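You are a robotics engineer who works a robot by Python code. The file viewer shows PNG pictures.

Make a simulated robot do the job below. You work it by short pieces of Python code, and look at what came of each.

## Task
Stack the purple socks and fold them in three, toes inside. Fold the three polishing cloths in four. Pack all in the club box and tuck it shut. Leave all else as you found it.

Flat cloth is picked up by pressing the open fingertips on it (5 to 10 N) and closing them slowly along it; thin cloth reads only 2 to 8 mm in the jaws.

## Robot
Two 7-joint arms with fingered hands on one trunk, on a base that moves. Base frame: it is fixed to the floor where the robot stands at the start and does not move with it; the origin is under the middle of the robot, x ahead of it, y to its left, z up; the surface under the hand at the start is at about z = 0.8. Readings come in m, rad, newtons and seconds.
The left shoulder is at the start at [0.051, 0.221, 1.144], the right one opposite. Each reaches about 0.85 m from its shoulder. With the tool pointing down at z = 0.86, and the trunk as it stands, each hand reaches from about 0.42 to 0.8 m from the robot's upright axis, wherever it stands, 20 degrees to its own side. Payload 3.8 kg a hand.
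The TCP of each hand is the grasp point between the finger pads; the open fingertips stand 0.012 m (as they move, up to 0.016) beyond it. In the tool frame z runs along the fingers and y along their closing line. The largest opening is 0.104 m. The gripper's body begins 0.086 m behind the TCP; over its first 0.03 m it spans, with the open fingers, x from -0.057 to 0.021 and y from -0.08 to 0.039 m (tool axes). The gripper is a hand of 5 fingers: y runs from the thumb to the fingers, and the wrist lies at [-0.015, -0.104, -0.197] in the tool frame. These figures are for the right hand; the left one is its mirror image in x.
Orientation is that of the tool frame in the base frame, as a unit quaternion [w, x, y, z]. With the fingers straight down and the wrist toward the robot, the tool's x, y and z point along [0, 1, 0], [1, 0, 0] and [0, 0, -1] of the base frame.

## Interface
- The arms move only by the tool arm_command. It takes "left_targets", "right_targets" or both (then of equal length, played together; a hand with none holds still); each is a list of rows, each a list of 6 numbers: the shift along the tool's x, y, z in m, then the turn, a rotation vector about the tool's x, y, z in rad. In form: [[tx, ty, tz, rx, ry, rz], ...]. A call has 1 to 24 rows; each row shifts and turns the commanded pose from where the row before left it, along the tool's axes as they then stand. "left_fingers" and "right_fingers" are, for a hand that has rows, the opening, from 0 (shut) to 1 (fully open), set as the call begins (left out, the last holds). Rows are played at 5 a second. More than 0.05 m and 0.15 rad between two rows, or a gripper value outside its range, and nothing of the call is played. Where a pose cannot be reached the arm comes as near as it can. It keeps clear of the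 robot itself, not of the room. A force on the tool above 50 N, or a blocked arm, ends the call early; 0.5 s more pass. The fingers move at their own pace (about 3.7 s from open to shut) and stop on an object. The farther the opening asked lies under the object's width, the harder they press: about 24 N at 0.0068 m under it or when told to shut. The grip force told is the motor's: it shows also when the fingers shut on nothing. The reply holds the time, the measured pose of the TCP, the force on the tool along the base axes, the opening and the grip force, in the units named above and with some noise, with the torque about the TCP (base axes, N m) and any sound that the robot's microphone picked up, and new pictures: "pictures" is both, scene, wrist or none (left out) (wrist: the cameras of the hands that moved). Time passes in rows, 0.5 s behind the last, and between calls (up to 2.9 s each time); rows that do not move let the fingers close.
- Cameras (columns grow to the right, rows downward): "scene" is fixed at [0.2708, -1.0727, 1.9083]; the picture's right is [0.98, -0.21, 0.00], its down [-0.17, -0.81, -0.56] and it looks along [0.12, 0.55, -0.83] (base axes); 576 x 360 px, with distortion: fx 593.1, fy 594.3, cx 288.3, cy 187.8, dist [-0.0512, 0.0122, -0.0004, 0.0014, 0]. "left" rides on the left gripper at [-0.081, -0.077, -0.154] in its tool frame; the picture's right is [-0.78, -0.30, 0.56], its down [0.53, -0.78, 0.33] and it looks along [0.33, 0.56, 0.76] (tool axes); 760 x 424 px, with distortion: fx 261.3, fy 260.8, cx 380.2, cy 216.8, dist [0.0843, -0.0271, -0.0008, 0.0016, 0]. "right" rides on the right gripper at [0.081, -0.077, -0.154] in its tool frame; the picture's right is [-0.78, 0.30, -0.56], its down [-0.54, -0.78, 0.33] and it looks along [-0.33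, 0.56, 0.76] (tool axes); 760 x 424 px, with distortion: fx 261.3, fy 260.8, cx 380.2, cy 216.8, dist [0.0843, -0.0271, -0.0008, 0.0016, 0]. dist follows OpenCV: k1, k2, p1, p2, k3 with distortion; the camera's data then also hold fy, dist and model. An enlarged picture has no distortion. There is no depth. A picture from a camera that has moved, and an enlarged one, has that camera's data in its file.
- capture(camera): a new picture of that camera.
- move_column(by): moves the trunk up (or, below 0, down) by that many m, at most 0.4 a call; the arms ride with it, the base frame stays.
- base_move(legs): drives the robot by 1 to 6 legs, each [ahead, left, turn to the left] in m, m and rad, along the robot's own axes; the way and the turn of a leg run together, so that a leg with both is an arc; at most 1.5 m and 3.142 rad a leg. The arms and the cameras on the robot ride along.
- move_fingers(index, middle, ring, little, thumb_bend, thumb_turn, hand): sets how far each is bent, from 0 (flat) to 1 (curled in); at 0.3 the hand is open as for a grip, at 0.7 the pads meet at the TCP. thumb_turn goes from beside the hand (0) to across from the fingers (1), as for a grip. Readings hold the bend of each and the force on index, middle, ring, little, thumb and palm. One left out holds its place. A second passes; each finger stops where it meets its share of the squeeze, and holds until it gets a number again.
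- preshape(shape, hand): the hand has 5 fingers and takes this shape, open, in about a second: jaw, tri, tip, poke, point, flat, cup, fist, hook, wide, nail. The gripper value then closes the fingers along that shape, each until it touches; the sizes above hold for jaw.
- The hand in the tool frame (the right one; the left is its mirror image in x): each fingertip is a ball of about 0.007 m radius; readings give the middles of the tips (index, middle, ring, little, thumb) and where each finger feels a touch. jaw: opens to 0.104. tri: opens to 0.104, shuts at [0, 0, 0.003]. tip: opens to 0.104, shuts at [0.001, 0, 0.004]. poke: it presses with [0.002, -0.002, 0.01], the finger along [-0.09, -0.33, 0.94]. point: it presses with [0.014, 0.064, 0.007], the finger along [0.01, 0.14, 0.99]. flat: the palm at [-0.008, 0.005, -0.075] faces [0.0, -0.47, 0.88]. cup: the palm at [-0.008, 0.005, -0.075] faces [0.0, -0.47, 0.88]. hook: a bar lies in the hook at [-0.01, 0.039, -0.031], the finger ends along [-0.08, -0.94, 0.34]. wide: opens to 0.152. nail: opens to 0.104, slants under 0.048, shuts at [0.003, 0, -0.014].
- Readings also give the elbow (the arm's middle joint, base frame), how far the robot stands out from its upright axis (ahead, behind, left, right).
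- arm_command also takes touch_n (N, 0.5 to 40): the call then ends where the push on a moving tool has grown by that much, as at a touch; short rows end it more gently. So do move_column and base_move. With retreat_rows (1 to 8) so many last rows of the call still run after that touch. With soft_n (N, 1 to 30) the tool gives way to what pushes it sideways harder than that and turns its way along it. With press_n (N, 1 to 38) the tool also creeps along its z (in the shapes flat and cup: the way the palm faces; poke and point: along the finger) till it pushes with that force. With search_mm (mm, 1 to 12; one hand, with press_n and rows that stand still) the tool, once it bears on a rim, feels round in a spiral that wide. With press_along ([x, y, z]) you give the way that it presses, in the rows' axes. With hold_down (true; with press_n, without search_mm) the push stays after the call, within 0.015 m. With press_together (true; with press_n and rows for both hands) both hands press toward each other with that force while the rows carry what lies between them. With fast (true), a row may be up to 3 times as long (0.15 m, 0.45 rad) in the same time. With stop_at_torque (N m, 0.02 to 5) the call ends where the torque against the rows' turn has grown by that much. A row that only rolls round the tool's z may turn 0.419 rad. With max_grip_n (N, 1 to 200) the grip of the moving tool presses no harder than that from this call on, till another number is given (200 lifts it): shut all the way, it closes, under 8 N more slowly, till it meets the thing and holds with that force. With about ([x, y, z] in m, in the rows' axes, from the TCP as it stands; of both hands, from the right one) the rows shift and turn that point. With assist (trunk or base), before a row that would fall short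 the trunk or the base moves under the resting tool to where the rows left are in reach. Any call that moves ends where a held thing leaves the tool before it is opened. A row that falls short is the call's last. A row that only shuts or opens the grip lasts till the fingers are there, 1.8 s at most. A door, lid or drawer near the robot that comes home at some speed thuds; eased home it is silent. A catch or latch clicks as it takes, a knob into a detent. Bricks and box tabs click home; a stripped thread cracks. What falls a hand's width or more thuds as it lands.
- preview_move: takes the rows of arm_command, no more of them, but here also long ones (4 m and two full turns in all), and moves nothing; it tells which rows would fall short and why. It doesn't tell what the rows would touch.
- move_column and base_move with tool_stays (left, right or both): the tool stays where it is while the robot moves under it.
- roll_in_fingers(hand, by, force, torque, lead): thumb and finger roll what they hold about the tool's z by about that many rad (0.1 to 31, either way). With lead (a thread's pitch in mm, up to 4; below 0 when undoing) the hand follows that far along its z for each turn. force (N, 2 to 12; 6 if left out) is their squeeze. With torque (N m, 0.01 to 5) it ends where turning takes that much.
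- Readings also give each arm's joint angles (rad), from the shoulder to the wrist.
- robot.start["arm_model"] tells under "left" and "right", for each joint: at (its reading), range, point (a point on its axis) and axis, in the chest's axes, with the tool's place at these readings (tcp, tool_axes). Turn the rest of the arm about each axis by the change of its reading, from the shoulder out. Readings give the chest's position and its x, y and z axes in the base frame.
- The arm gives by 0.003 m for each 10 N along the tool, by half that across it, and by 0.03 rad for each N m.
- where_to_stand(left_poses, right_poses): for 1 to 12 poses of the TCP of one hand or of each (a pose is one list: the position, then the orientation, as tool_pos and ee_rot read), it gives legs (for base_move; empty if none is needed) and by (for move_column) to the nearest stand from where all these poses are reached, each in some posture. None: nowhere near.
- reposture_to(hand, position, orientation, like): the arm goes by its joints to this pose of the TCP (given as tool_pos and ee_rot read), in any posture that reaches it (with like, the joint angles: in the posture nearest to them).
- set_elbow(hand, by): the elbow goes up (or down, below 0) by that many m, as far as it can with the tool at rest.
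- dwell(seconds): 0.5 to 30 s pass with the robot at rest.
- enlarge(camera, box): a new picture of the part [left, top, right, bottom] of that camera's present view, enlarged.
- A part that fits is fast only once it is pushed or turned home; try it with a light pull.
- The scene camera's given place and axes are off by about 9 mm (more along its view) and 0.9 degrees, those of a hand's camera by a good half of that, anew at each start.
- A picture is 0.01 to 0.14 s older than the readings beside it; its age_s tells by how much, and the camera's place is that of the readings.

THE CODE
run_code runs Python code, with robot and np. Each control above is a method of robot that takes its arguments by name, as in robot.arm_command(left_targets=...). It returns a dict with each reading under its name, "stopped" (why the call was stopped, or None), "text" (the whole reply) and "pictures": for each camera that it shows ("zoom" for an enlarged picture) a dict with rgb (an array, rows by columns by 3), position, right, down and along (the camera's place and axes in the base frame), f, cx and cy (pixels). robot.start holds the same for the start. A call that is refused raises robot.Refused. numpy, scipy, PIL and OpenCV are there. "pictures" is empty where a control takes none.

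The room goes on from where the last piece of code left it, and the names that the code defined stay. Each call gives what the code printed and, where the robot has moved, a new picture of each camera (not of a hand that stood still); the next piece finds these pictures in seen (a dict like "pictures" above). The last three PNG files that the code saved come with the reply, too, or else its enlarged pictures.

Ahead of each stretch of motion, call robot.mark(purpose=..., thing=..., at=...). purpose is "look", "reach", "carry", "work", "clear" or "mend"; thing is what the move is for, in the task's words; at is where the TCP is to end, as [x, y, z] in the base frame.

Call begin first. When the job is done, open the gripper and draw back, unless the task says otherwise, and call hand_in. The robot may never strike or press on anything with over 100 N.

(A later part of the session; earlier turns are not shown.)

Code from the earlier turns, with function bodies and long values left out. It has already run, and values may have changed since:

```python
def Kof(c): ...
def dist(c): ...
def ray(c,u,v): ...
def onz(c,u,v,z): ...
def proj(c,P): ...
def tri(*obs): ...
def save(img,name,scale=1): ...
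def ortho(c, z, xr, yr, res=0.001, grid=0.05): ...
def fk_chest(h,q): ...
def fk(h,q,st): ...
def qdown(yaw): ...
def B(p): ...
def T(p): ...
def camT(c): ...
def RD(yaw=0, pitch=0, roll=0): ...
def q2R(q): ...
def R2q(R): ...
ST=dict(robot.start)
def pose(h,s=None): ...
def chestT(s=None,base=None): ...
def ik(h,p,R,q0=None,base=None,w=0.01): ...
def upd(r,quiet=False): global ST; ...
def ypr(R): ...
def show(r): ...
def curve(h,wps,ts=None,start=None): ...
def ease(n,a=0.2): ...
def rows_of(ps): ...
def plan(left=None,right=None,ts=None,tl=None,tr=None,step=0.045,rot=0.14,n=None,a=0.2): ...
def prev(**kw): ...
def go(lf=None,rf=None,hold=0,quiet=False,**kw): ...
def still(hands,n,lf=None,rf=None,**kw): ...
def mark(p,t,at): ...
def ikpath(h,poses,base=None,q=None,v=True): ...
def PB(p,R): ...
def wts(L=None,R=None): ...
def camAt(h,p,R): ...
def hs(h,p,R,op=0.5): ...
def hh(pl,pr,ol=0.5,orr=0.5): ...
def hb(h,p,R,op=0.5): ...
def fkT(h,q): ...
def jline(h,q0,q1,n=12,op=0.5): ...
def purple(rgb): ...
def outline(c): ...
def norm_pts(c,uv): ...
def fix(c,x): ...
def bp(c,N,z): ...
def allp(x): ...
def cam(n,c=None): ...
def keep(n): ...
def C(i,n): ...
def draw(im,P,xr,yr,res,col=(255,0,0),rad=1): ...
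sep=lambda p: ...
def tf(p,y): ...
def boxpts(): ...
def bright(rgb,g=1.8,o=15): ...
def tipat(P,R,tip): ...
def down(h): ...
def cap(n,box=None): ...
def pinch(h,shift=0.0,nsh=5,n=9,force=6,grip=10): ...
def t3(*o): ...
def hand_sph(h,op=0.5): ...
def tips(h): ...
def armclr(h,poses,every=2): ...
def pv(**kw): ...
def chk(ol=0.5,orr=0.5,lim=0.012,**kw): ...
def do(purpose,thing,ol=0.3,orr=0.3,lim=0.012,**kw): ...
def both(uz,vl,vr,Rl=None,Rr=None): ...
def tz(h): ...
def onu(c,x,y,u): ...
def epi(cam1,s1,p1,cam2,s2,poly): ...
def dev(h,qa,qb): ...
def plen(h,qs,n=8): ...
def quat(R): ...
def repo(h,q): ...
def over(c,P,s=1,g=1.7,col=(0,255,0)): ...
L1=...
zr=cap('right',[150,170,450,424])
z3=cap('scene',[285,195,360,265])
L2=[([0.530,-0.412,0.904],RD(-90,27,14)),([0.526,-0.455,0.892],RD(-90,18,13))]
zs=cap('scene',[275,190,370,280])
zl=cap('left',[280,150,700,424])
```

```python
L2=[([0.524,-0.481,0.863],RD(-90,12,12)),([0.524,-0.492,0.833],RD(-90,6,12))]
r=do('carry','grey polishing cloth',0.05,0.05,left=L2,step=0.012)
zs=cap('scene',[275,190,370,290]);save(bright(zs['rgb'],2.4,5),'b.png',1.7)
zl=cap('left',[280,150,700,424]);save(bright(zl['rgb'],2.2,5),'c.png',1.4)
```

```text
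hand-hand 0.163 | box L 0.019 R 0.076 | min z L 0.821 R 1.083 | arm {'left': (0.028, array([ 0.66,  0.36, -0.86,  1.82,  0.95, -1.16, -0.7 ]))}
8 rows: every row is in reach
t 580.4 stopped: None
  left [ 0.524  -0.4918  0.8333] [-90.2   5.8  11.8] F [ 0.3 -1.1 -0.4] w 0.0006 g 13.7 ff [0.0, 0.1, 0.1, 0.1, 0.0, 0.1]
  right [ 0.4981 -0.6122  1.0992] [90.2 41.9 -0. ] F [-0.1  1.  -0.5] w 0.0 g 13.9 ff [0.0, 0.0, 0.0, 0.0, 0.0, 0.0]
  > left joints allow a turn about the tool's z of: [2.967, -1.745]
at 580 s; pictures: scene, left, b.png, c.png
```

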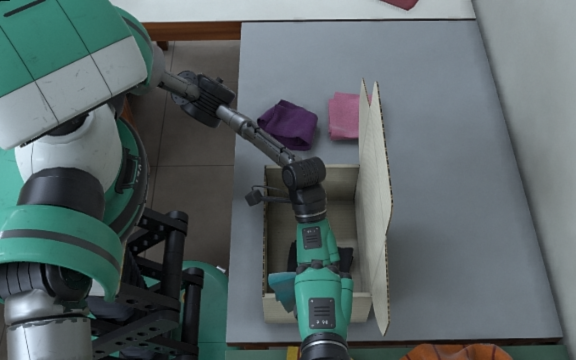

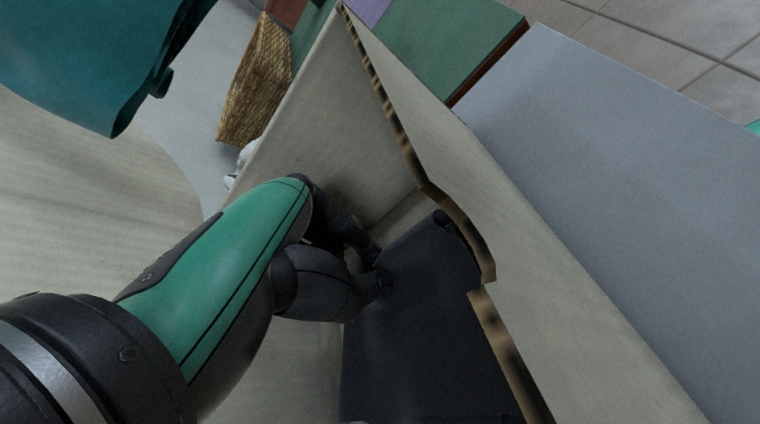

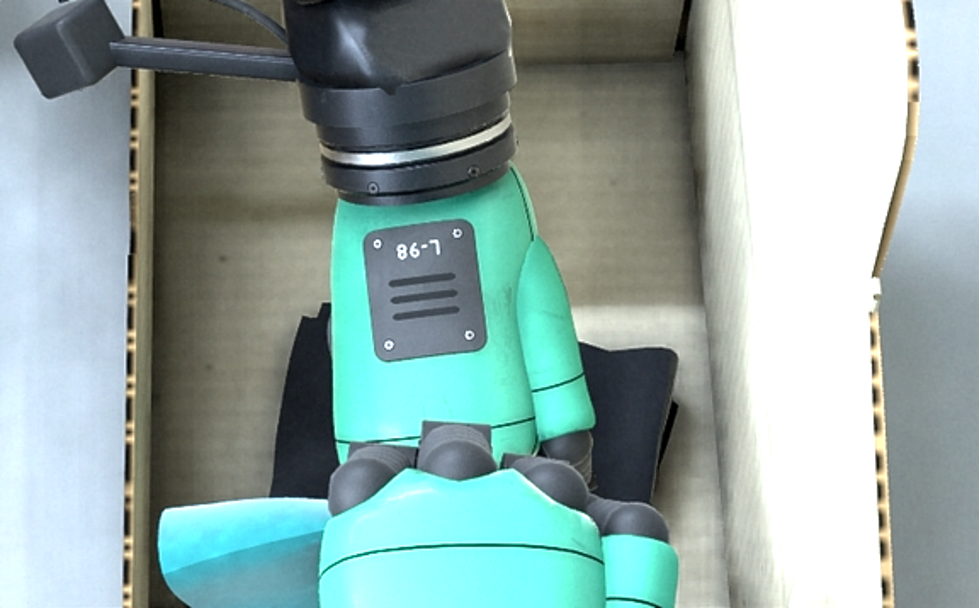

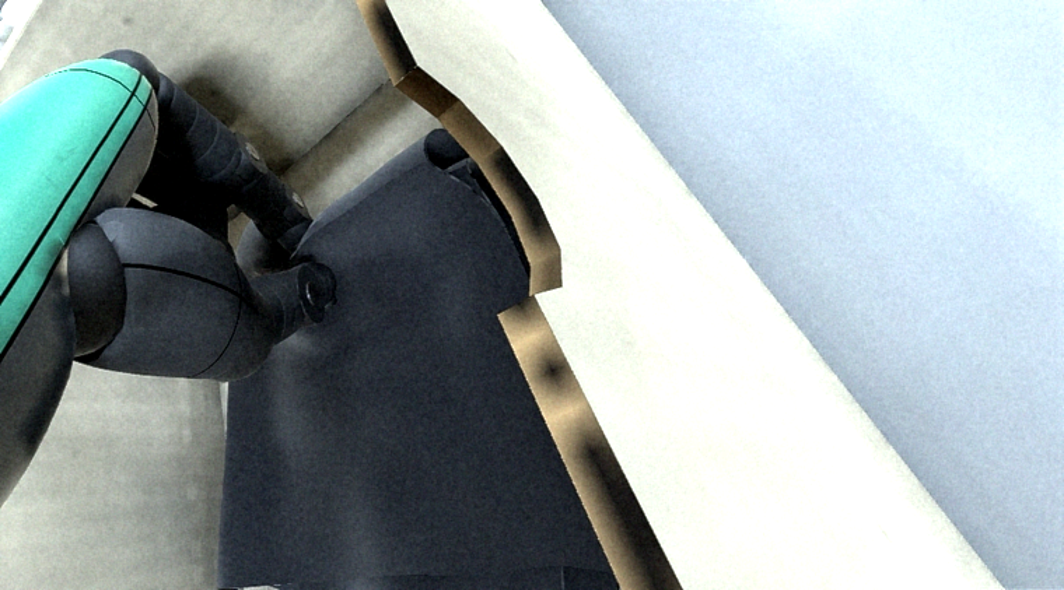

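```python
Lw=[([0.524,-0.502,0.835],RD(-90,9,12)),([0.524,-0.503,0.842],RD(-90,10,12)),([0.52,-0.47,0.91],RD(-90,10,8)),([0.52,-0.38,0.97],RD(-90,5,3))]
r=do('clear','grey polishing cloth',0.22,0.05,left=Lw,ts=[0.32,0.45,0.72,1],n=14,lf=0.22,lim=0.008)
zs=cap('scene',[275,190,370,290]);save(bright(zs['rgb'],2.4,5),'b.png',1.7)
zl=cap('left',[300,100,660,400]);save(bright(zl['rgb'],2.2,5),'c.png',1.5)
```

```text
hand-hand 0.138 | box L 0.016 R 0.076 | min z L 0.820 R 1.083 | arm {'left': (0.026, array([ 0.83,  0.55, -0.58,  1.97,  1.39, -1.53, -0.61]))}
14 rows: every row is in reach
t 583.7 stopped: None
  left [ 0.5205 -0.3803  0.9692] [-89.9   5.    3.3] F [ 0.7 -1.  -0.2] w 0.0228 g 0.0 ff [0.0, 0.0, 0.0, 0.1, 0.0, 0.1]
  right [ 0.4981 -0.6122  1.0991] [90.2 41.9  0.1] F [-0.1  1.  -0.6] w 0.0 g 14.2 ff [0.0, 0.1, 0.0, 0.0, 0.1, 0.1]
  > left joints allow a turn about the tool's z of: [2.618, -1.745]
at 584 s; pictures: scene, left, b.png, c.png
```

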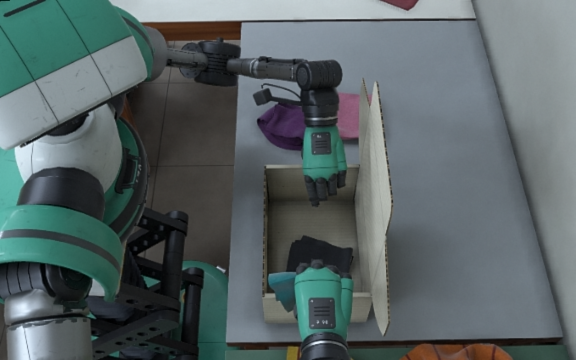

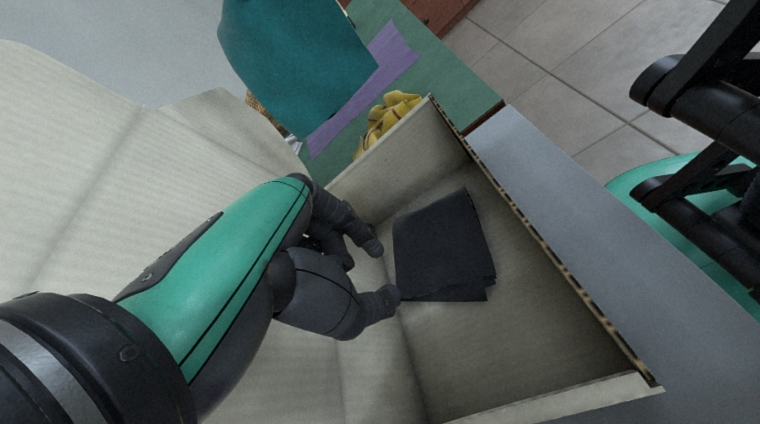

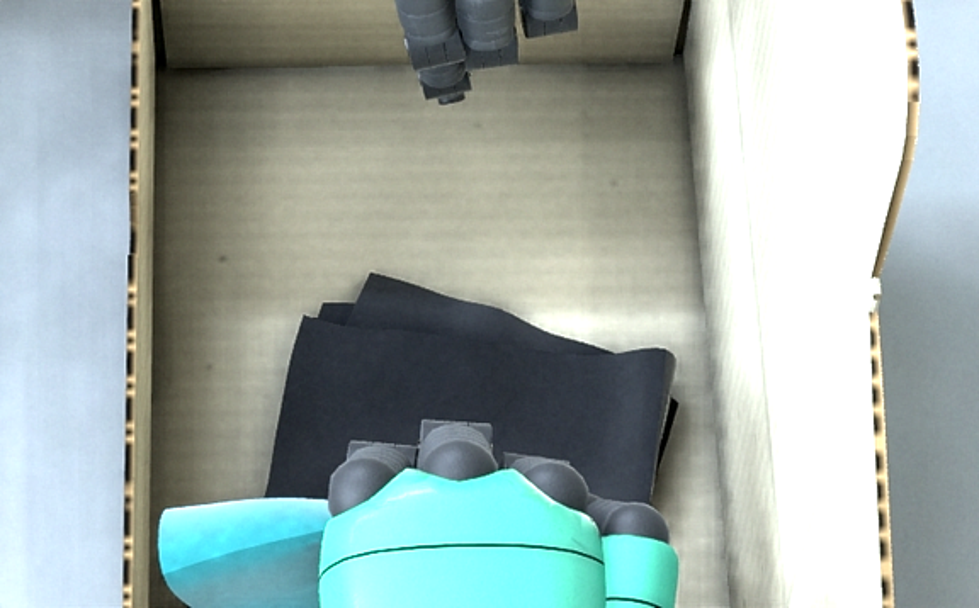

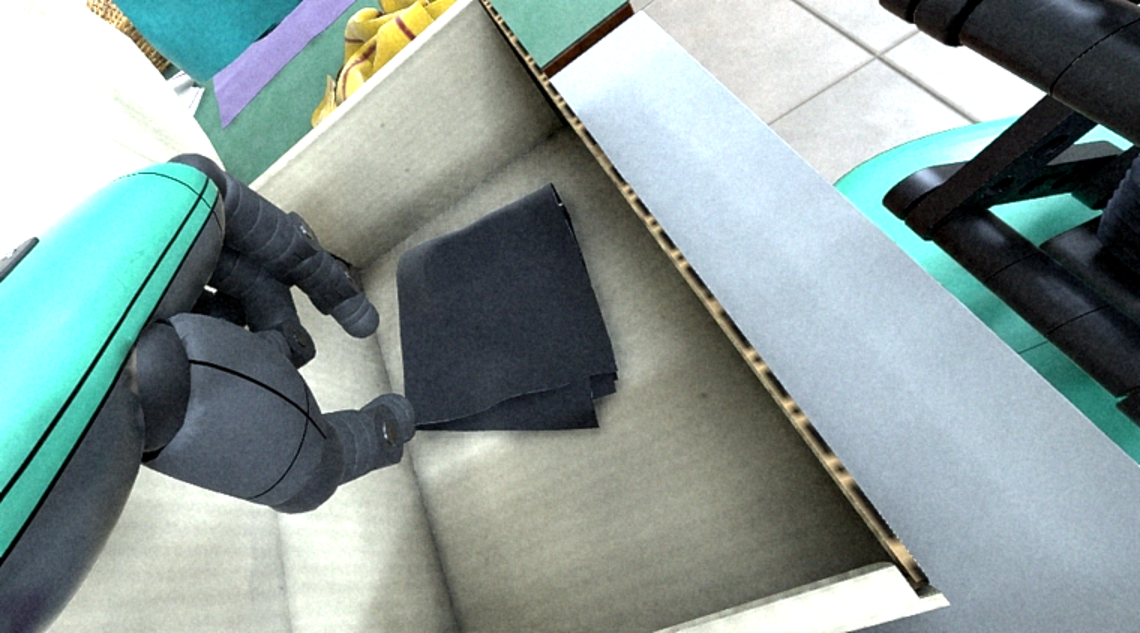

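```python
R1=[([0.515,-0.525,1.075],RD(90,42,0)),([0.527,-0.497,0.99],RD(90,42,0)),([0.529,-0.488,0.945],RD(90,42,0)),([0.53,-0.455,0.934],RD(90,40,0)),([0.53,-0.42,0.916],RD(90,34,0))]
R2=[([0.53,-0.388,0.892],RD(90,24,0)),([0.53,-0.362,0.862],RD(90,12,0)),([0.53,-0.35,0.836],RD(90,4,0))]
L1=[([0.515,-0.26,0.985],RD(-90,5,3)),([0.535,-0.125,0.96],RD(-90,3,4)),([0.60,-0.095,0.905],RD(-90,1,6)),([0.634,-0.115,0.85],RD(-90,0,8)),([0.636,-0.118,0.821],RD(-90,0,8))]
ikpath('right',R1+R2);ikpath('left',L1)
print(chk(0.22,0.05,0.012,right=R1+R2),pv(right=R1+R2))
kw=dict(left=L1,right=R1,ts=[0.22,0.46,0.66,0.84,1],step=0.04,n=22)
print(chk(0.4,0.05,0.012,**kw),pv(**kw))
```

```text
right [ 0.515 -0.525  1.075] [90. 42.  0.] err 0.0000 0.000 [ 0.72  1.02 -0.45  1.93  2.36 -1.11 -1.06] elb [ 0.25 -0.88  1.05] wr [ 0.53 -0.73  1.15]
right [ 0.527 -0.497  0.99 ] [90. 42.  0.] err 0.0000 0.000 [ 0.63  0.9  -0.56  1.85  2.26 -1.06 -1.22] elb [ 0.26 -0.86  1.01] wr [ 0.54 -0.71  1.07]
right [ 0.529 -0.488  0.945] [90. 42.  0.] err 0.0000 0.000 [ 0.58  0.85 -0.59  1.79  2.23 -1.05 -1.31] elb [ 0.25 -0.85  1.  ] wr [ 0.54 -0.7   1.02]
right [ 0.53  -0.455  0.934] [90. 40.  0.] err 0.0000 0.000 [ 0.63  0.79 -0.67  1.79  2.13 -1.   -1.25] elb [ 0.27 -0.84  0.99] wr [ 0.54 -0.66  1.02]
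right [ 0.53  -0.42   0.916] [90. 34. -0.] err 0.0000 0.000 [ 0.72  0.73 -0.79  1.79  1.96 -0.94 -1.12] elb [ 0.29 -0.82  0.99] wr [ 0.55 -0.62  1.02]
right [ 0.53  -0.388  0.892] [90. 24.  0.] err 0.0000 0.000 [ 0.84  0.64 -0.93  1.78  1.71 -0.94 -0.9 ] elb [ 0.32 -0.8   1.  ] wr [ 0.55 -0.56  1.03]
right [ 0.53  -0.362  0.862] [90. 12.  0.] err 0.0000 0.000 [ 0.95  0.53 -1.07  1.72  1.47 -1.01 -0.69] elb [ 0.35 -0.77  1.  ] wr [ 0.55 -0.51  1.03]
right [ 0.53  -0.35   0.836] [90.  4.  0.] err 0.0000 0.000 [ 1.01  0.44 -1.16  1.65  1.35 -1.07 -0.6 ] elb [ 0.36 -0.74  1.01] wr [ 0.55 -0.47  1.03]
left [ 0.515 -0.26   0.985] [-90.   5.   3.] err 0.0000 0.000 [ 0.69  0.79 -0.31  1.99  1.62 -1.63 -0.8 ] elb [0.27 0.   1.01] wr [ 0.52 -0.14  1.17]
left [ 0.535 -0.125  0.96 ] [-90.   3.   4.] err 0.0000 0.000 [ 0.56  0.95 -0.12  1.75  1.71 -1.71 -1.16] elb [0.24 0.03 1.03] wr [ 0.54 -0.01  1.15]
left [ 0.6   -0.095  0.905] [-90.   1.   6.] err 0.0000 0.000 [ 0.73  0.83 -0.28  1.41  1.54 -1.69 -1.4 ] elb [0.27 0.01 1.02] wr [0.59 0.01 1.1 ]
left [ 0.634 -0.115  0.85 ] [-90.  -0.   8.] err 0.0000 0.000 [ 0.77  0.72 -0.37  1.26  1.44 -1.58 -1.5 ] elb [ 0.29 -0.02  1.01] wr [ 0.62 -0.01  1.05]
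left [ 0.636 -0.118  0.821] [-90.  -0.   8.] err 0.0000 0.000 [ 0.76  0.69 -0.38  1.21  1.42 -1.53 -1.55] elb [ 0.29 -0.02  1.  ] wr [ 0.62 -0.01  1.02]
hand-hand -0.019 | box L 0.042 R 0.024 | min z L 0.957 R 0.824 | arm {'right': (0.031, array([ 0.99,  0.43, -1.14,  1.65,  1.34, -1.08, -0.6 ]))}
15 rows: right hand would fall short: row 14, 15 (row 14: the arm would meet the other arm; short by 0.003 m and 0.017 rad; the last pose is in reach with the trunk moved by -0.05 m; with assist the robot looks for a place from which the rows are in reach)
False False
hand-hand 0.187 | box L 0.038 R 0.027 | min z L 0.809 R 0.900 | arm {'left': (0.054, array([ 0.76,  0.7 , -0.39,  1.21,  1.43, -1.53, -1.55])), 'right': (0.031, array([ 0.72,  0.73, -0.8 ,  1.79,  1.96, -0.94, -1.12]))}
22 rows: every row is in reach
True True
at 584 s; pictures: scene
```

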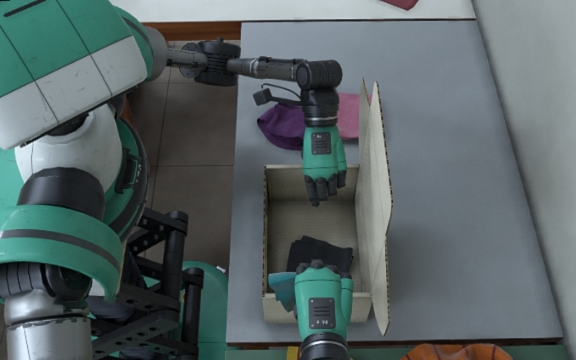

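```python
mark('carry','teal polishing cloth',[0.53,-0.42,0.916])
r=go(lf=0.4,**kw)
zs=cap('scene',[255,170,385,310]);save(bright(zs['rgb'],2.0,5),'b.png',1.7)
zr=cap('right',[130,150,520,424]);save(bright(zr['rgb'],2.2,5),'a.png',1.4)
zl=cap('left',[280,170,560,400]);save(bright(zl['rgb'],1.8,5),'c.png',1.3)
print(tips('left'),ST['left_joint angles'],ST['right_joint angles'])
```

```text
t 588.5 stopped: None
  left [ 0.6364 -0.1179  0.8207] [-90.5   0.3   7.5] F [ 0.3 -0.5 -0.1] w 0.0406 g 0.2 ff [0.0, 0.0, 0.0, 0.0, 0.0, 0.0]
  right [ 0.5299 -0.42    0.9158] [90.  34.   0.1] F [-0.1  1.2 -0.6] w 0.0 g 14.2 ff [0.0, 0.1, 0.0, 0.1, 0.0, 0.0]
  > left joints allow a turn about the tool's z of: [1.745, -5.061]
  > right joints allow a turn about the tool's z of: [0.524, -2.443]
[[ 0.6365 -0.1457  0.8175]
 [ 0.6376 -0.089   0.818 ]] [0.771, 0.7, -0.405, 1.194, 1.442, -1.534, -1.559] [0.707, 0.717, -0.77, 1.798, 1.939, -0.96, -1.107]
at 589 s; pictures: scene, right, left, b.png, a.png, c.png
```

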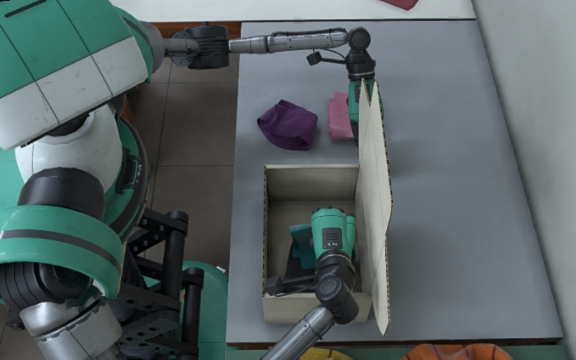

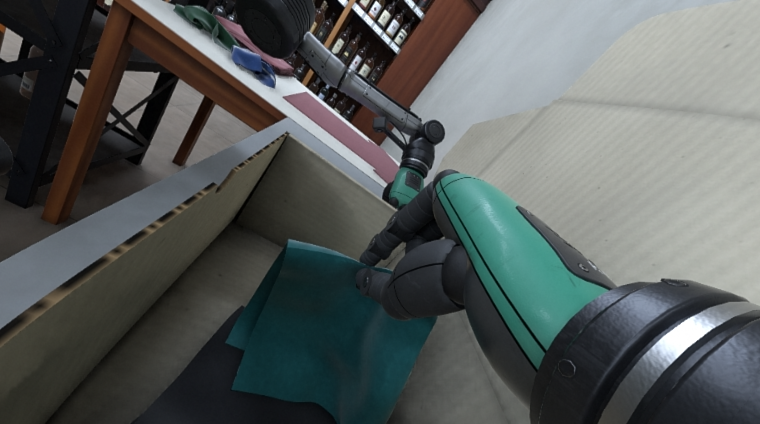

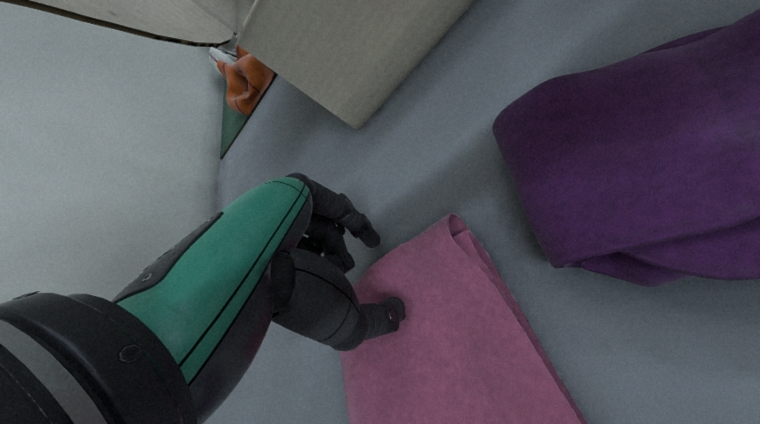

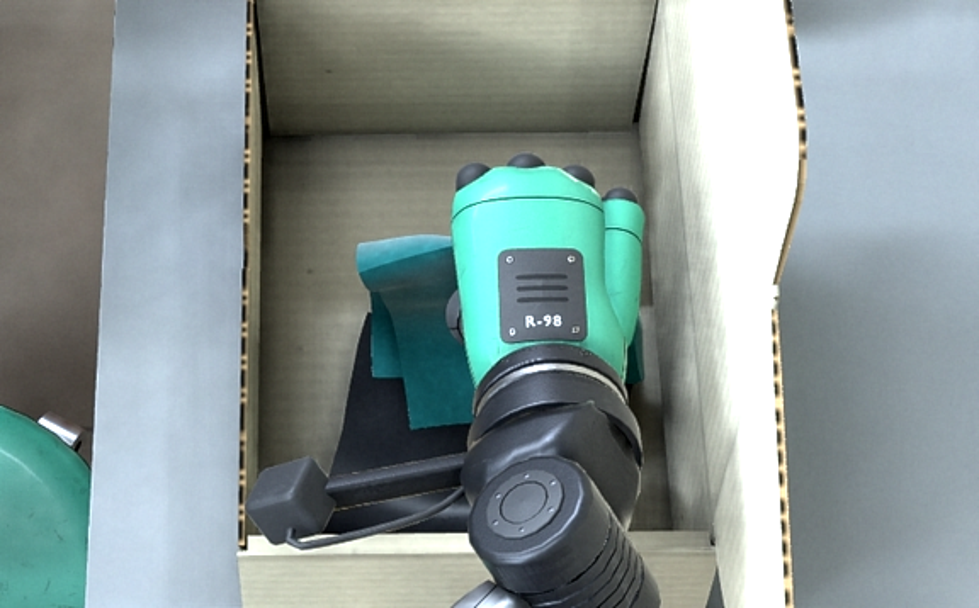

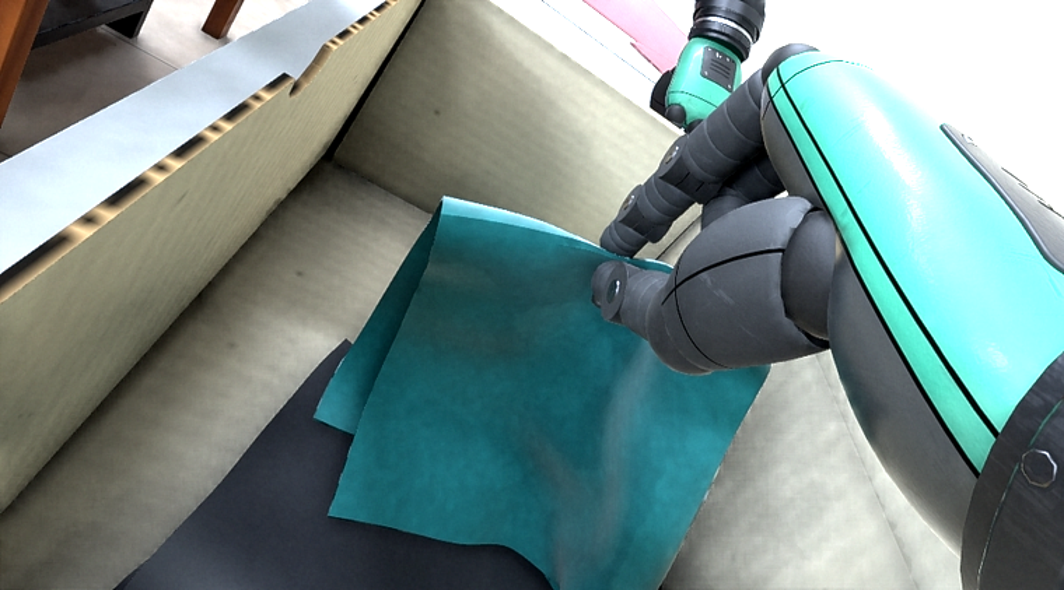

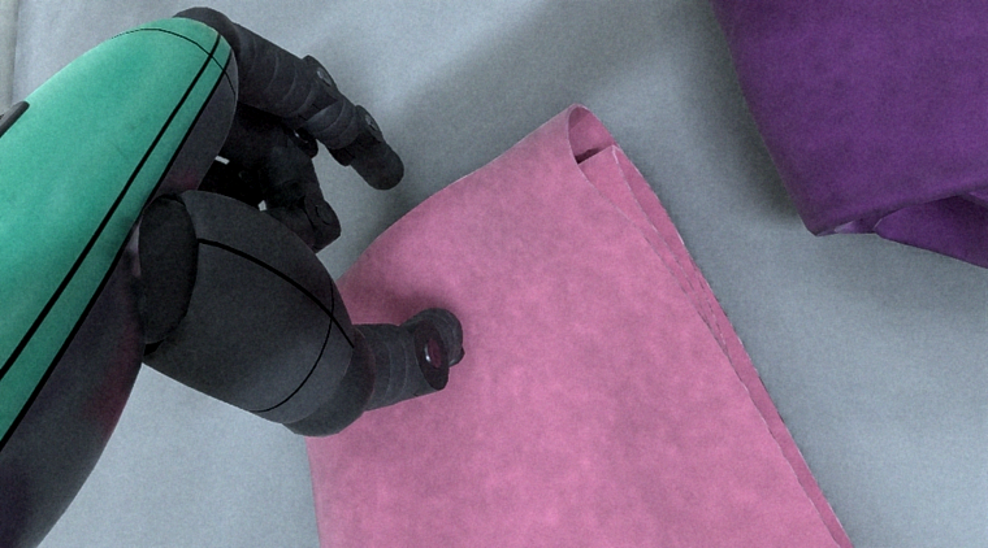

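```python
R2=[([0.53,-0.388,0.892],RD(90,24,0)),([0.53,-0.362,0.862],RD(90,13,0)),([0.53,-0.349,0.833],RD(90,5,0))]
r=do('carry','teal polishing cloth',0.4,0.05,right=R2,step=0.014)
zs=cap('scene',[255,170,385,310]);save(bright(zs['rgb'],2.0,5),'b.png',1.7)
zr=cap('right',[130,150,520,424]);save(bright(zr['rgb'],2.2,5),'a.png',1.4)
```

```text
hand-hand 0.169 | box L 0.074 R 0.023 | min z L 0.809 R 0.821 | arm {'right': (0.031, array([ 0.98,  0.43, -1.14,  1.64,  1.35, -1.06, -0.62]))}
11 rows: every row is in reach
t 591.3 stopped: None
  left [ 0.6354 -0.118   0.8207] [-90.5   0.3   7.5] F [ 0.2 -0.5  0. ] w 0.0406 g 0.2 ff [0.0, 0.0, 0.1, 0.1, 0.0, 0.1]
  right [ 0.5311 -0.3486  0.8326] [90.   4.8 -0.1] F [-0.4  0.7 -0.2] w 0.0 g 13.7 ff [0.0, 0.0, 0.1, 0.1, 0.0, 0.0]
  > right joints allow a turn about the tool's z of: [2.269, -2.443]
at 591 s; pictures: scene, right, b.png, a.png
```

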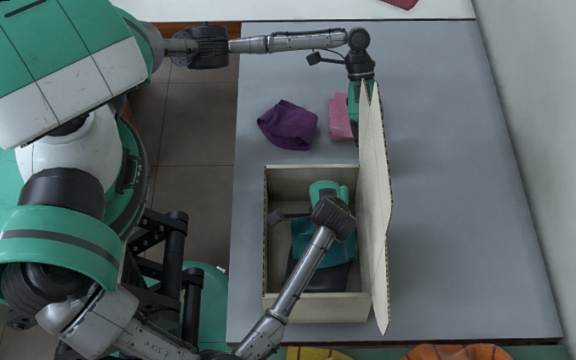

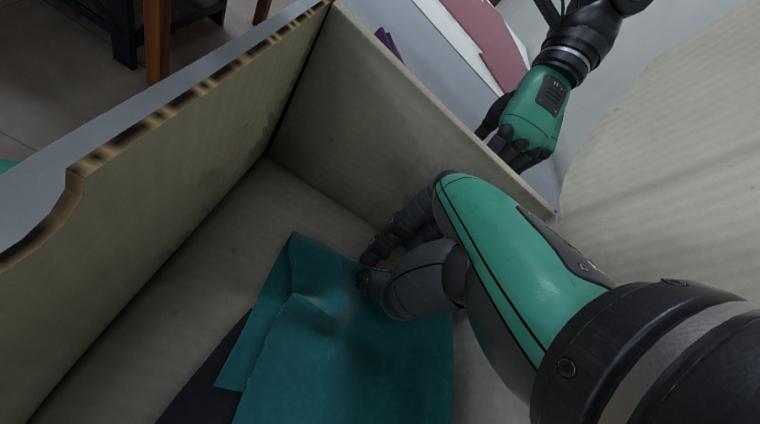

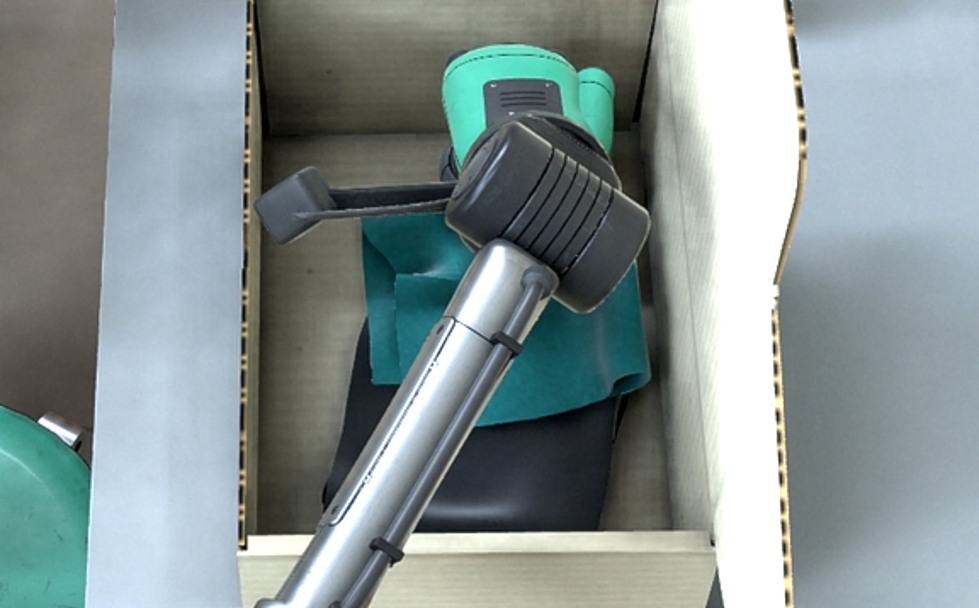

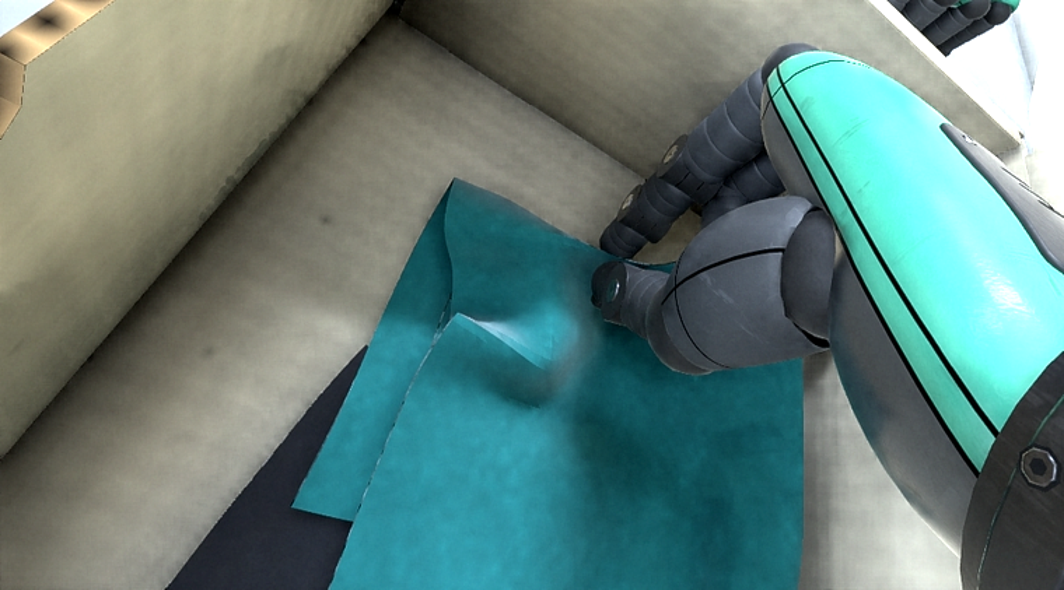

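```python
Rw=[([0.534,-0.345,0.828],RD(90,12,0)),([0.535,-0.328,0.8268],RD(90,17,0))]
r=do('carry','teal polishing cloth',0.4,0.2,right=Rw,ts=[0.5,1],n=8,rf=0.18,lim=0.002,touch_n=5)
zs=cap('scene',[255,170,385,310]);save(bright(zs['rgb'],2.0,5),'b.png',1.7)
zr=cap('right',[130,150,520,424]);save(bright(zr['rgb'],2.2,5),'a.png',1.4);print(tips('right'))
```

```text
hand-hand 0.156 | box L 0.074 R 0.006 | min z L 0.809 R 0.811 | arm {'right': (0.024, array([ 0.88,  0.43, -1.07,  1.59,  1.49, -0.91, -0.82]))}
8 rows: every row is in reach
t 593.5 stopped: None
  left [ 0.6354 -0.118   0.8207] [-90.5   0.3   7.5] F [ 0.1 -0.6 -0.1] w 0.0406 g 0.0 ff [0.0, 0.0, 0.0, 0.0, 0.1, 0.0]
  right [ 0.535  -0.3281  0.8273] [89.9 17.1 -0.1] F [ 0.   0.9 -0.2] w 0.0192 g 0.0 ff [0.1, 0.0, 0.0, 0.0, 0.0, 0.0]
  > right joints allow a turn about the tool's z of: [2.618, -2.443]
[[ 0.5346 -0.312   0.8282]
 [ 0.535  -0.344   0.8199]]
at 593 s; pictures: scene, right, b.png, a.png
```

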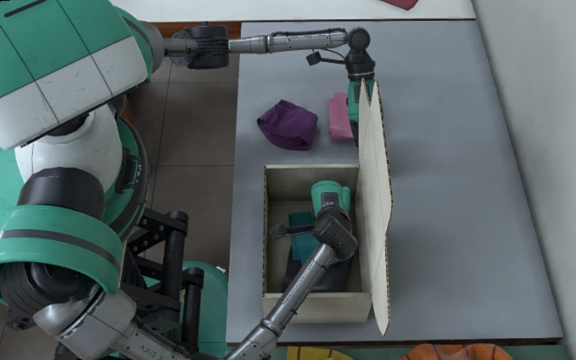

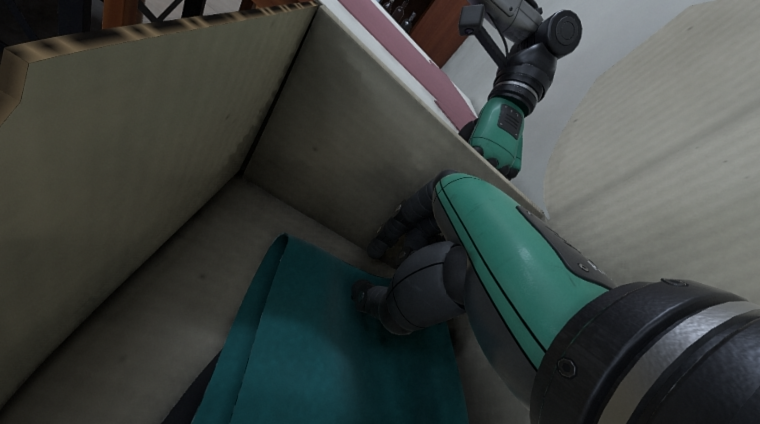

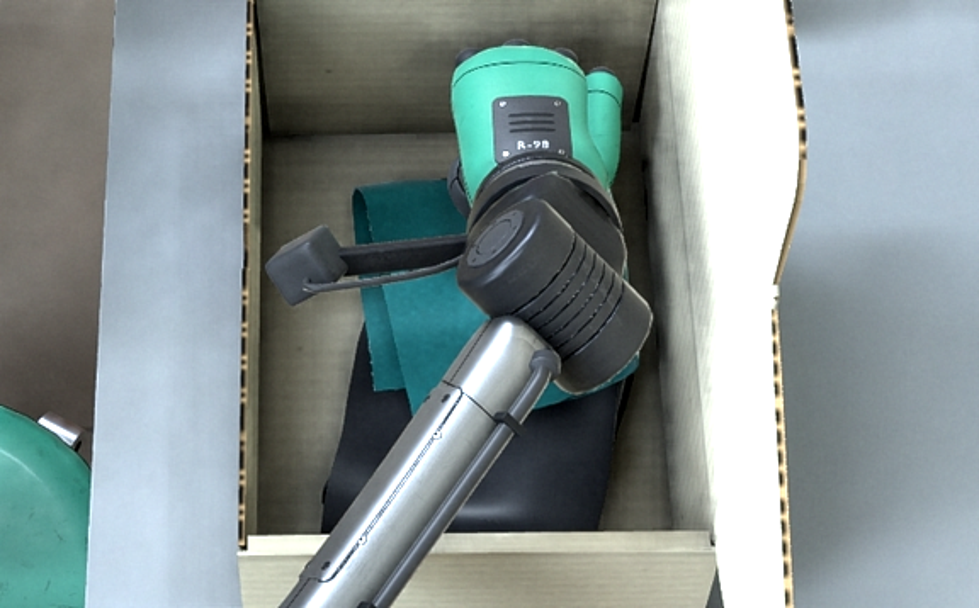

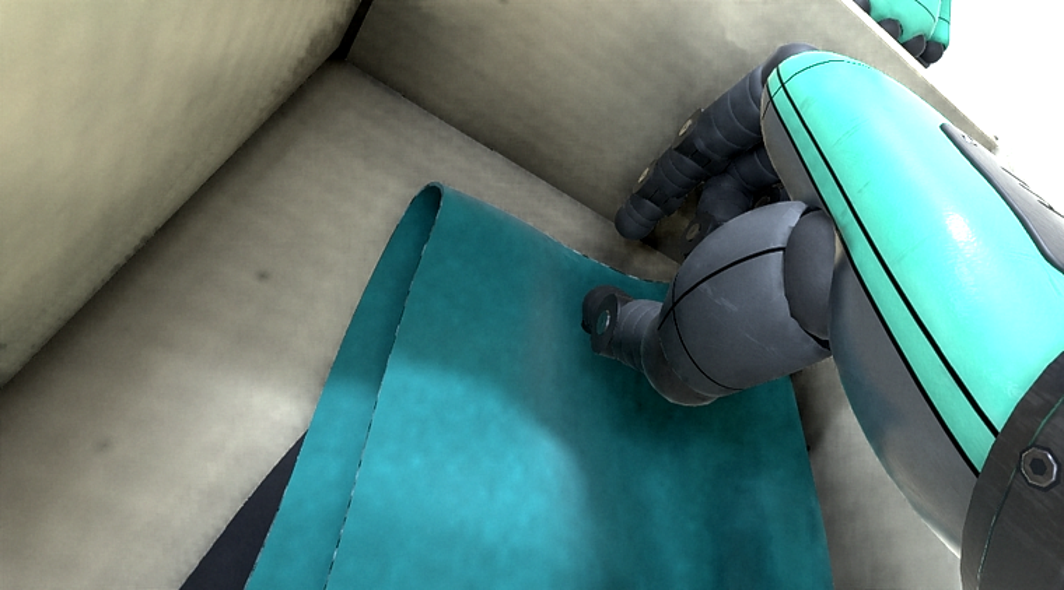

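```python
mark('reach','pink polishing cloth',[0.636,-0.10,0.817])
r=still(['left'],3,press_n=5)
rows=[[0,-0.0026,0,0,0,0]]*7+[[0.]*6]*2
r=upd(robot.arm_command(left_targets=rows,left_fingers=0,press_n=5,max_grip_n=14))
print(tips('left'))
zl=cap('left',[280,170,560,400]);save(bright(zl['rgb'],1.8,5),'c.png',1.3)
LP=[([0.632,-0.08,0.875],RD(-90,0,7)),([0.60,-0.065,0.965],RD(-90,-10,7)),([0.52,-0.14,1.07],RD(-90,-20,7)),([0.515,-0.35,1.09],RD(-90,-30,7)),([0.52,-0.505,1.06],RD(-90,-36,7)),([0.53,-0.515,0.96],RD(-90,-38,7)),([0.53,-0.47,0.945],RD(-90,-36,7)),([0.53,-0.42,0.91],RD(-90,-28,7)),([0.53,-0.38,0.85],RD(-90,-5,7))]
ikpath('left',LP)
```

```text
t 594.6 stopped: None
  left [ 0.6362 -0.118   0.817 ] [-90.5   0.1   7.7] F [-0.4 -0.5  3.8] w 0.0408 g 0.0 ff [0.0, 0.1, 0.1, 0.0, 0.1, 0.0]
  right [ 0.5343 -0.3281  0.8273] [89.9 17.1 -0.1] F [ 0.   0.9 -0.3] w 0.0196 g 0.1 ff [0.1, 0.0, 0.0, 0.0, 0.0, 0.0]
  > left joints allow a turn about the tool's z of: [1.571, -5.061]
t 596.9 stopped: None
  left [ 0.6368 -0.0996  0.8173] [-90.5  -0.    7.8] F [0.4 0.1 5.1] w 0.0 g 13.4 ff [0.0, 0.0, 0.0, 0.0, 0.1, 0.0]
  right [ 0.5344 -0.328   0.8273] [89.9 17.1 -0.1] F [-0.1  0.9 -0.1] w 0.0196 g 0.1 ff [0.1, 0.0, 0.0, 0.0, 0.0, 0.1]
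  > left joints allow a turn about the tool's z of: [1.571, -5.061]
[[ 0.6367 -0.1073  0.8127]
 [ 0.6386 -0.0908  0.8132]]
left [ 0.632 -0.08   0.875] [-90.  -0.   7.] err 0.0000 0.000 [ 0.84  0.77 -0.37  1.2   1.48 -1.65 -1.54] elb [ 0.3  -0.    1.03] wr [0.62 0.02 1.07]
left [ 0.6   -0.065  0.965] [-90. -10.   7.] err 0.0000 0.000 [ 0.89  0.9  -0.35  1.47  1.47 -1.8  -1.32] elb [0.29 0.02 1.05] wr [0.59 0.   1.18]
left [ 0.52 -0.14  1.07] [-90. -20.   7.] err 0.0000 0.000 [ 1.06  0.95 -0.41  1.92  1.58 -1.99 -0.85] elb [0.29 0.03 1.09] wr [ 0.51 -0.11  1.29]
left [ 0.515 -0.35   1.09 ] [-90. -30.   7.] err 0.0000 0.000 [ 1.51  0.44 -0.95  1.82  1.47 -1.99 -0.35] elb [ 0.41 -0.1   1.14] wr [ 0.51 -0.36  1.31]
left [ 0.52  -0.505  1.06 ] [-90. -36.   7.] err 0.0000 0.000 [ 1.62 -0.05 -1.16  1.38  1.32 -1.92 -0.29] elb [ 0.43 -0.24  1.16] wr [ 0.51 -0.54  1.28]
left [ 0.53  -0.515  0.96 ] [-90. -38.   7.] err 0.0000 0.000 [ 1.48 -0.06 -1.31  1.34  1.21 -1.77 -0.32] elb [ 0.42 -0.25  1.12] wr [ 0.52 -0.55  1.18]
left [ 0.53  -0.47   0.945] [-90. -36.   7.] err 0.0000 0.000 [ 1.43  0.11 -1.3   1.53  1.21 -1.75 -0.32] elb [ 0.42 -0.19  1.1 ] wr [ 0.52 -0.5   1.17]
left [ 0.53 -0.42  0.91] [-90. -28.   7.] err 0.0000 0.000 [ 1.3   0.37 -1.26  1.74  1.19 -1.61 -0.37] elb [ 0.4  -0.12  1.07] wr [ 0.52 -0.42  1.13]
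left [ 0.53 -0.38  0.85] [-90.  -5.   7.] err 0.0000 0.000 [ 1.01  0.72 -1.12  1.89  1.31 -1.16 -0.63] elb [ 0.33 -0.03  1.03] wr [ 0.52 -0.29  1.06]
at 597 s; pictures: scene, left, c.png
```

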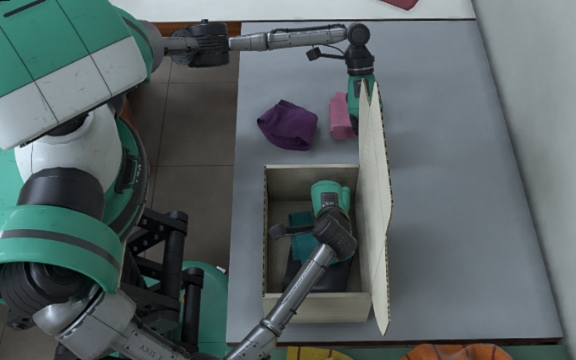

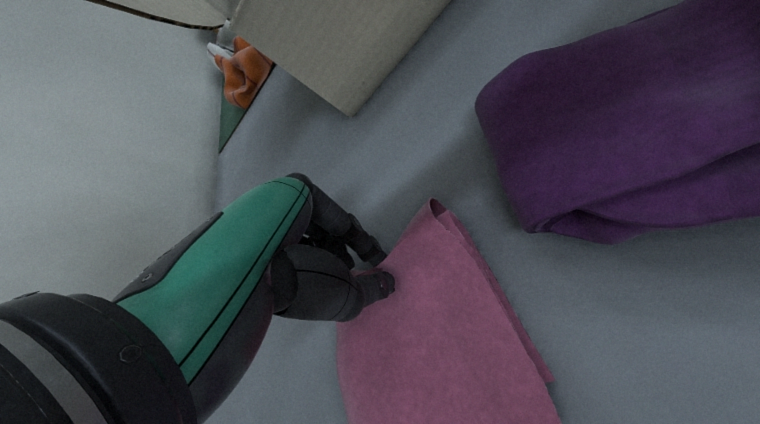

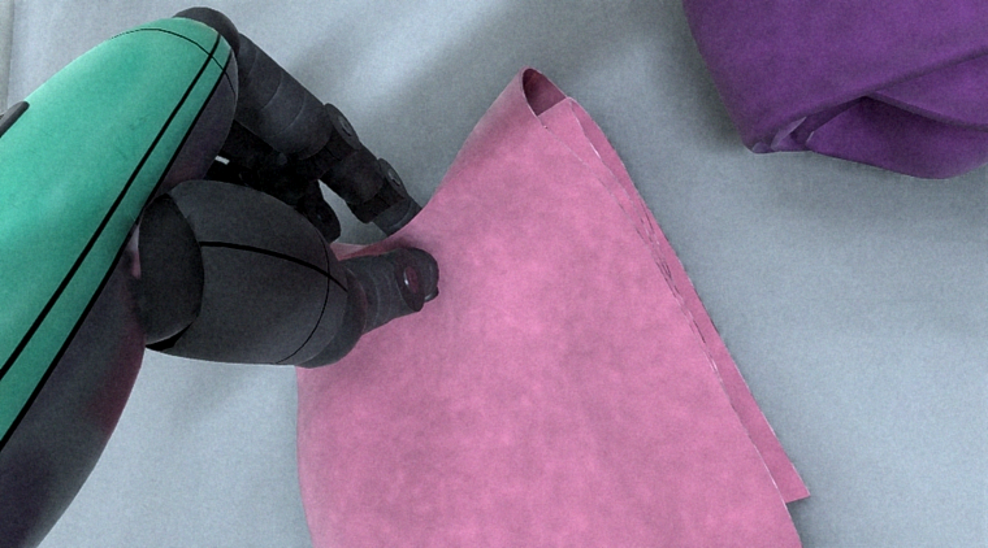

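```python
Lw=[([0.634,-0.082,0.87],RD(-90,0,7)),([0.605,-0.06,0.965],RD(-90,-4,7)),([0.52,-0.15,1.065],RD(-90,-7,7)),([0.51,-0.35,1.08],RD(-90,-14,7)),([0.52,-0.475,1.04],RD(-90,-29,7)),([0.526,-0.492,0.99],RD(-90,-37,7))]
Rw=[([0.533,-0.345,0.87],RD(90,15,0)),([0.525,-0.42,0.985],RD(90,12,-3)),([0.51,-0.58,1.07],RD(92,8,-10)),([0.50,-0.69,1.10],RD(94,5,-16)),([0.50,-0.715,1.105],RD(95,5,-18)),([0.50,-0.72,1.105],RD(95,5,-18))]
ikpath('right',Rw[2:5])
r=do('carry','pink polishing cloth',0.05,0.2,left=Lw,right=Rw,ts=[0.14,0.3,0.5,0.7,0.88,1],step=0.038,a=0.15,lim=0.004)
print(ST['left_joint angles'],ST['right_joint angles'])
zs=cap('scene',[255,170,385,310]);save(bright(zs['rgb'],2.0,5),'b.png',1.7)
zl=cap('left',[280,120,660,424]);save(bright(zl['rgb'],1.8,5),'c.png',1.4)
```

```text
right [ 0.51 -0.58  1.07] [ 92.   8. -10.] err 0.0000 0.000 [ 1.08  1.15 -0.63  2.05  1.97 -1.34 -0.81] elb [ 0.26 -0.9   1.11] wr [ 0.5  -0.71  1.25]
right [ 0.5  -0.69  1.1 ] [ 94.   5. -16.] err 0.0000 0.000 [ 1.05  1.49 -0.57  1.99  2.24 -1.37 -1.18] elb [ 0.18 -0.93  1.17] wr [ 0.47 -0.81  1.28]
right [ 0.5   -0.715  1.105] [ 95.   5. -18.] err 0.0000 0.000 [ 1.04  1.57 -0.57  1.95  2.3  -1.37 -1.3 ] elb [ 0.17 -0.94  1.18] wr [ 0.46 -0.84  1.29]
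hand-hand 0.114 | box L 0.040 R 0.006 | min z L 0.805 R 0.811 | arm {'left': (0.059, array([ 1.41, -0.02, -1.15,  1.45,  1.12, -1.91, -0.34])), 'right': (0.024, array([ 0.97,  1.58, -0.51,  1.94,  2.31, -1.38, -1.32]))}
36 rows: every row is in reach
t 605.3 stopped: None
  left [ 0.5281 -0.4931  0.9874] [-89.6 -37.    6.9] F [ 0.9 -1.  -0.7] w 0.0 g 14.2 ff [0.0, 0.0, 0.1, 0.0, 0.0, 0.0]
  right [ 0.5008 -0.7203  1.1045] [ 95.    5.  -18.1] F [ 0.   0.4 -0.4] w 0.0196 g 0.1 ff [0.0, 0.0, 0.1, 0.0, 0.0, 0.1]
  > left joints allow a turn about the tool's z of: [1.047, -2.094]
  > right joints allow a turn about the tool's z of: [1.396, -2.094]
[1.623, 0.042, -1.386, 1.442, 1.386, -1.721, -0.274] [0.935, 1.581, -0.473, 1.939, 2.316, -1.377, -1.323]
at 606 s; pictures: scene, right, left, b.png, c.png
```

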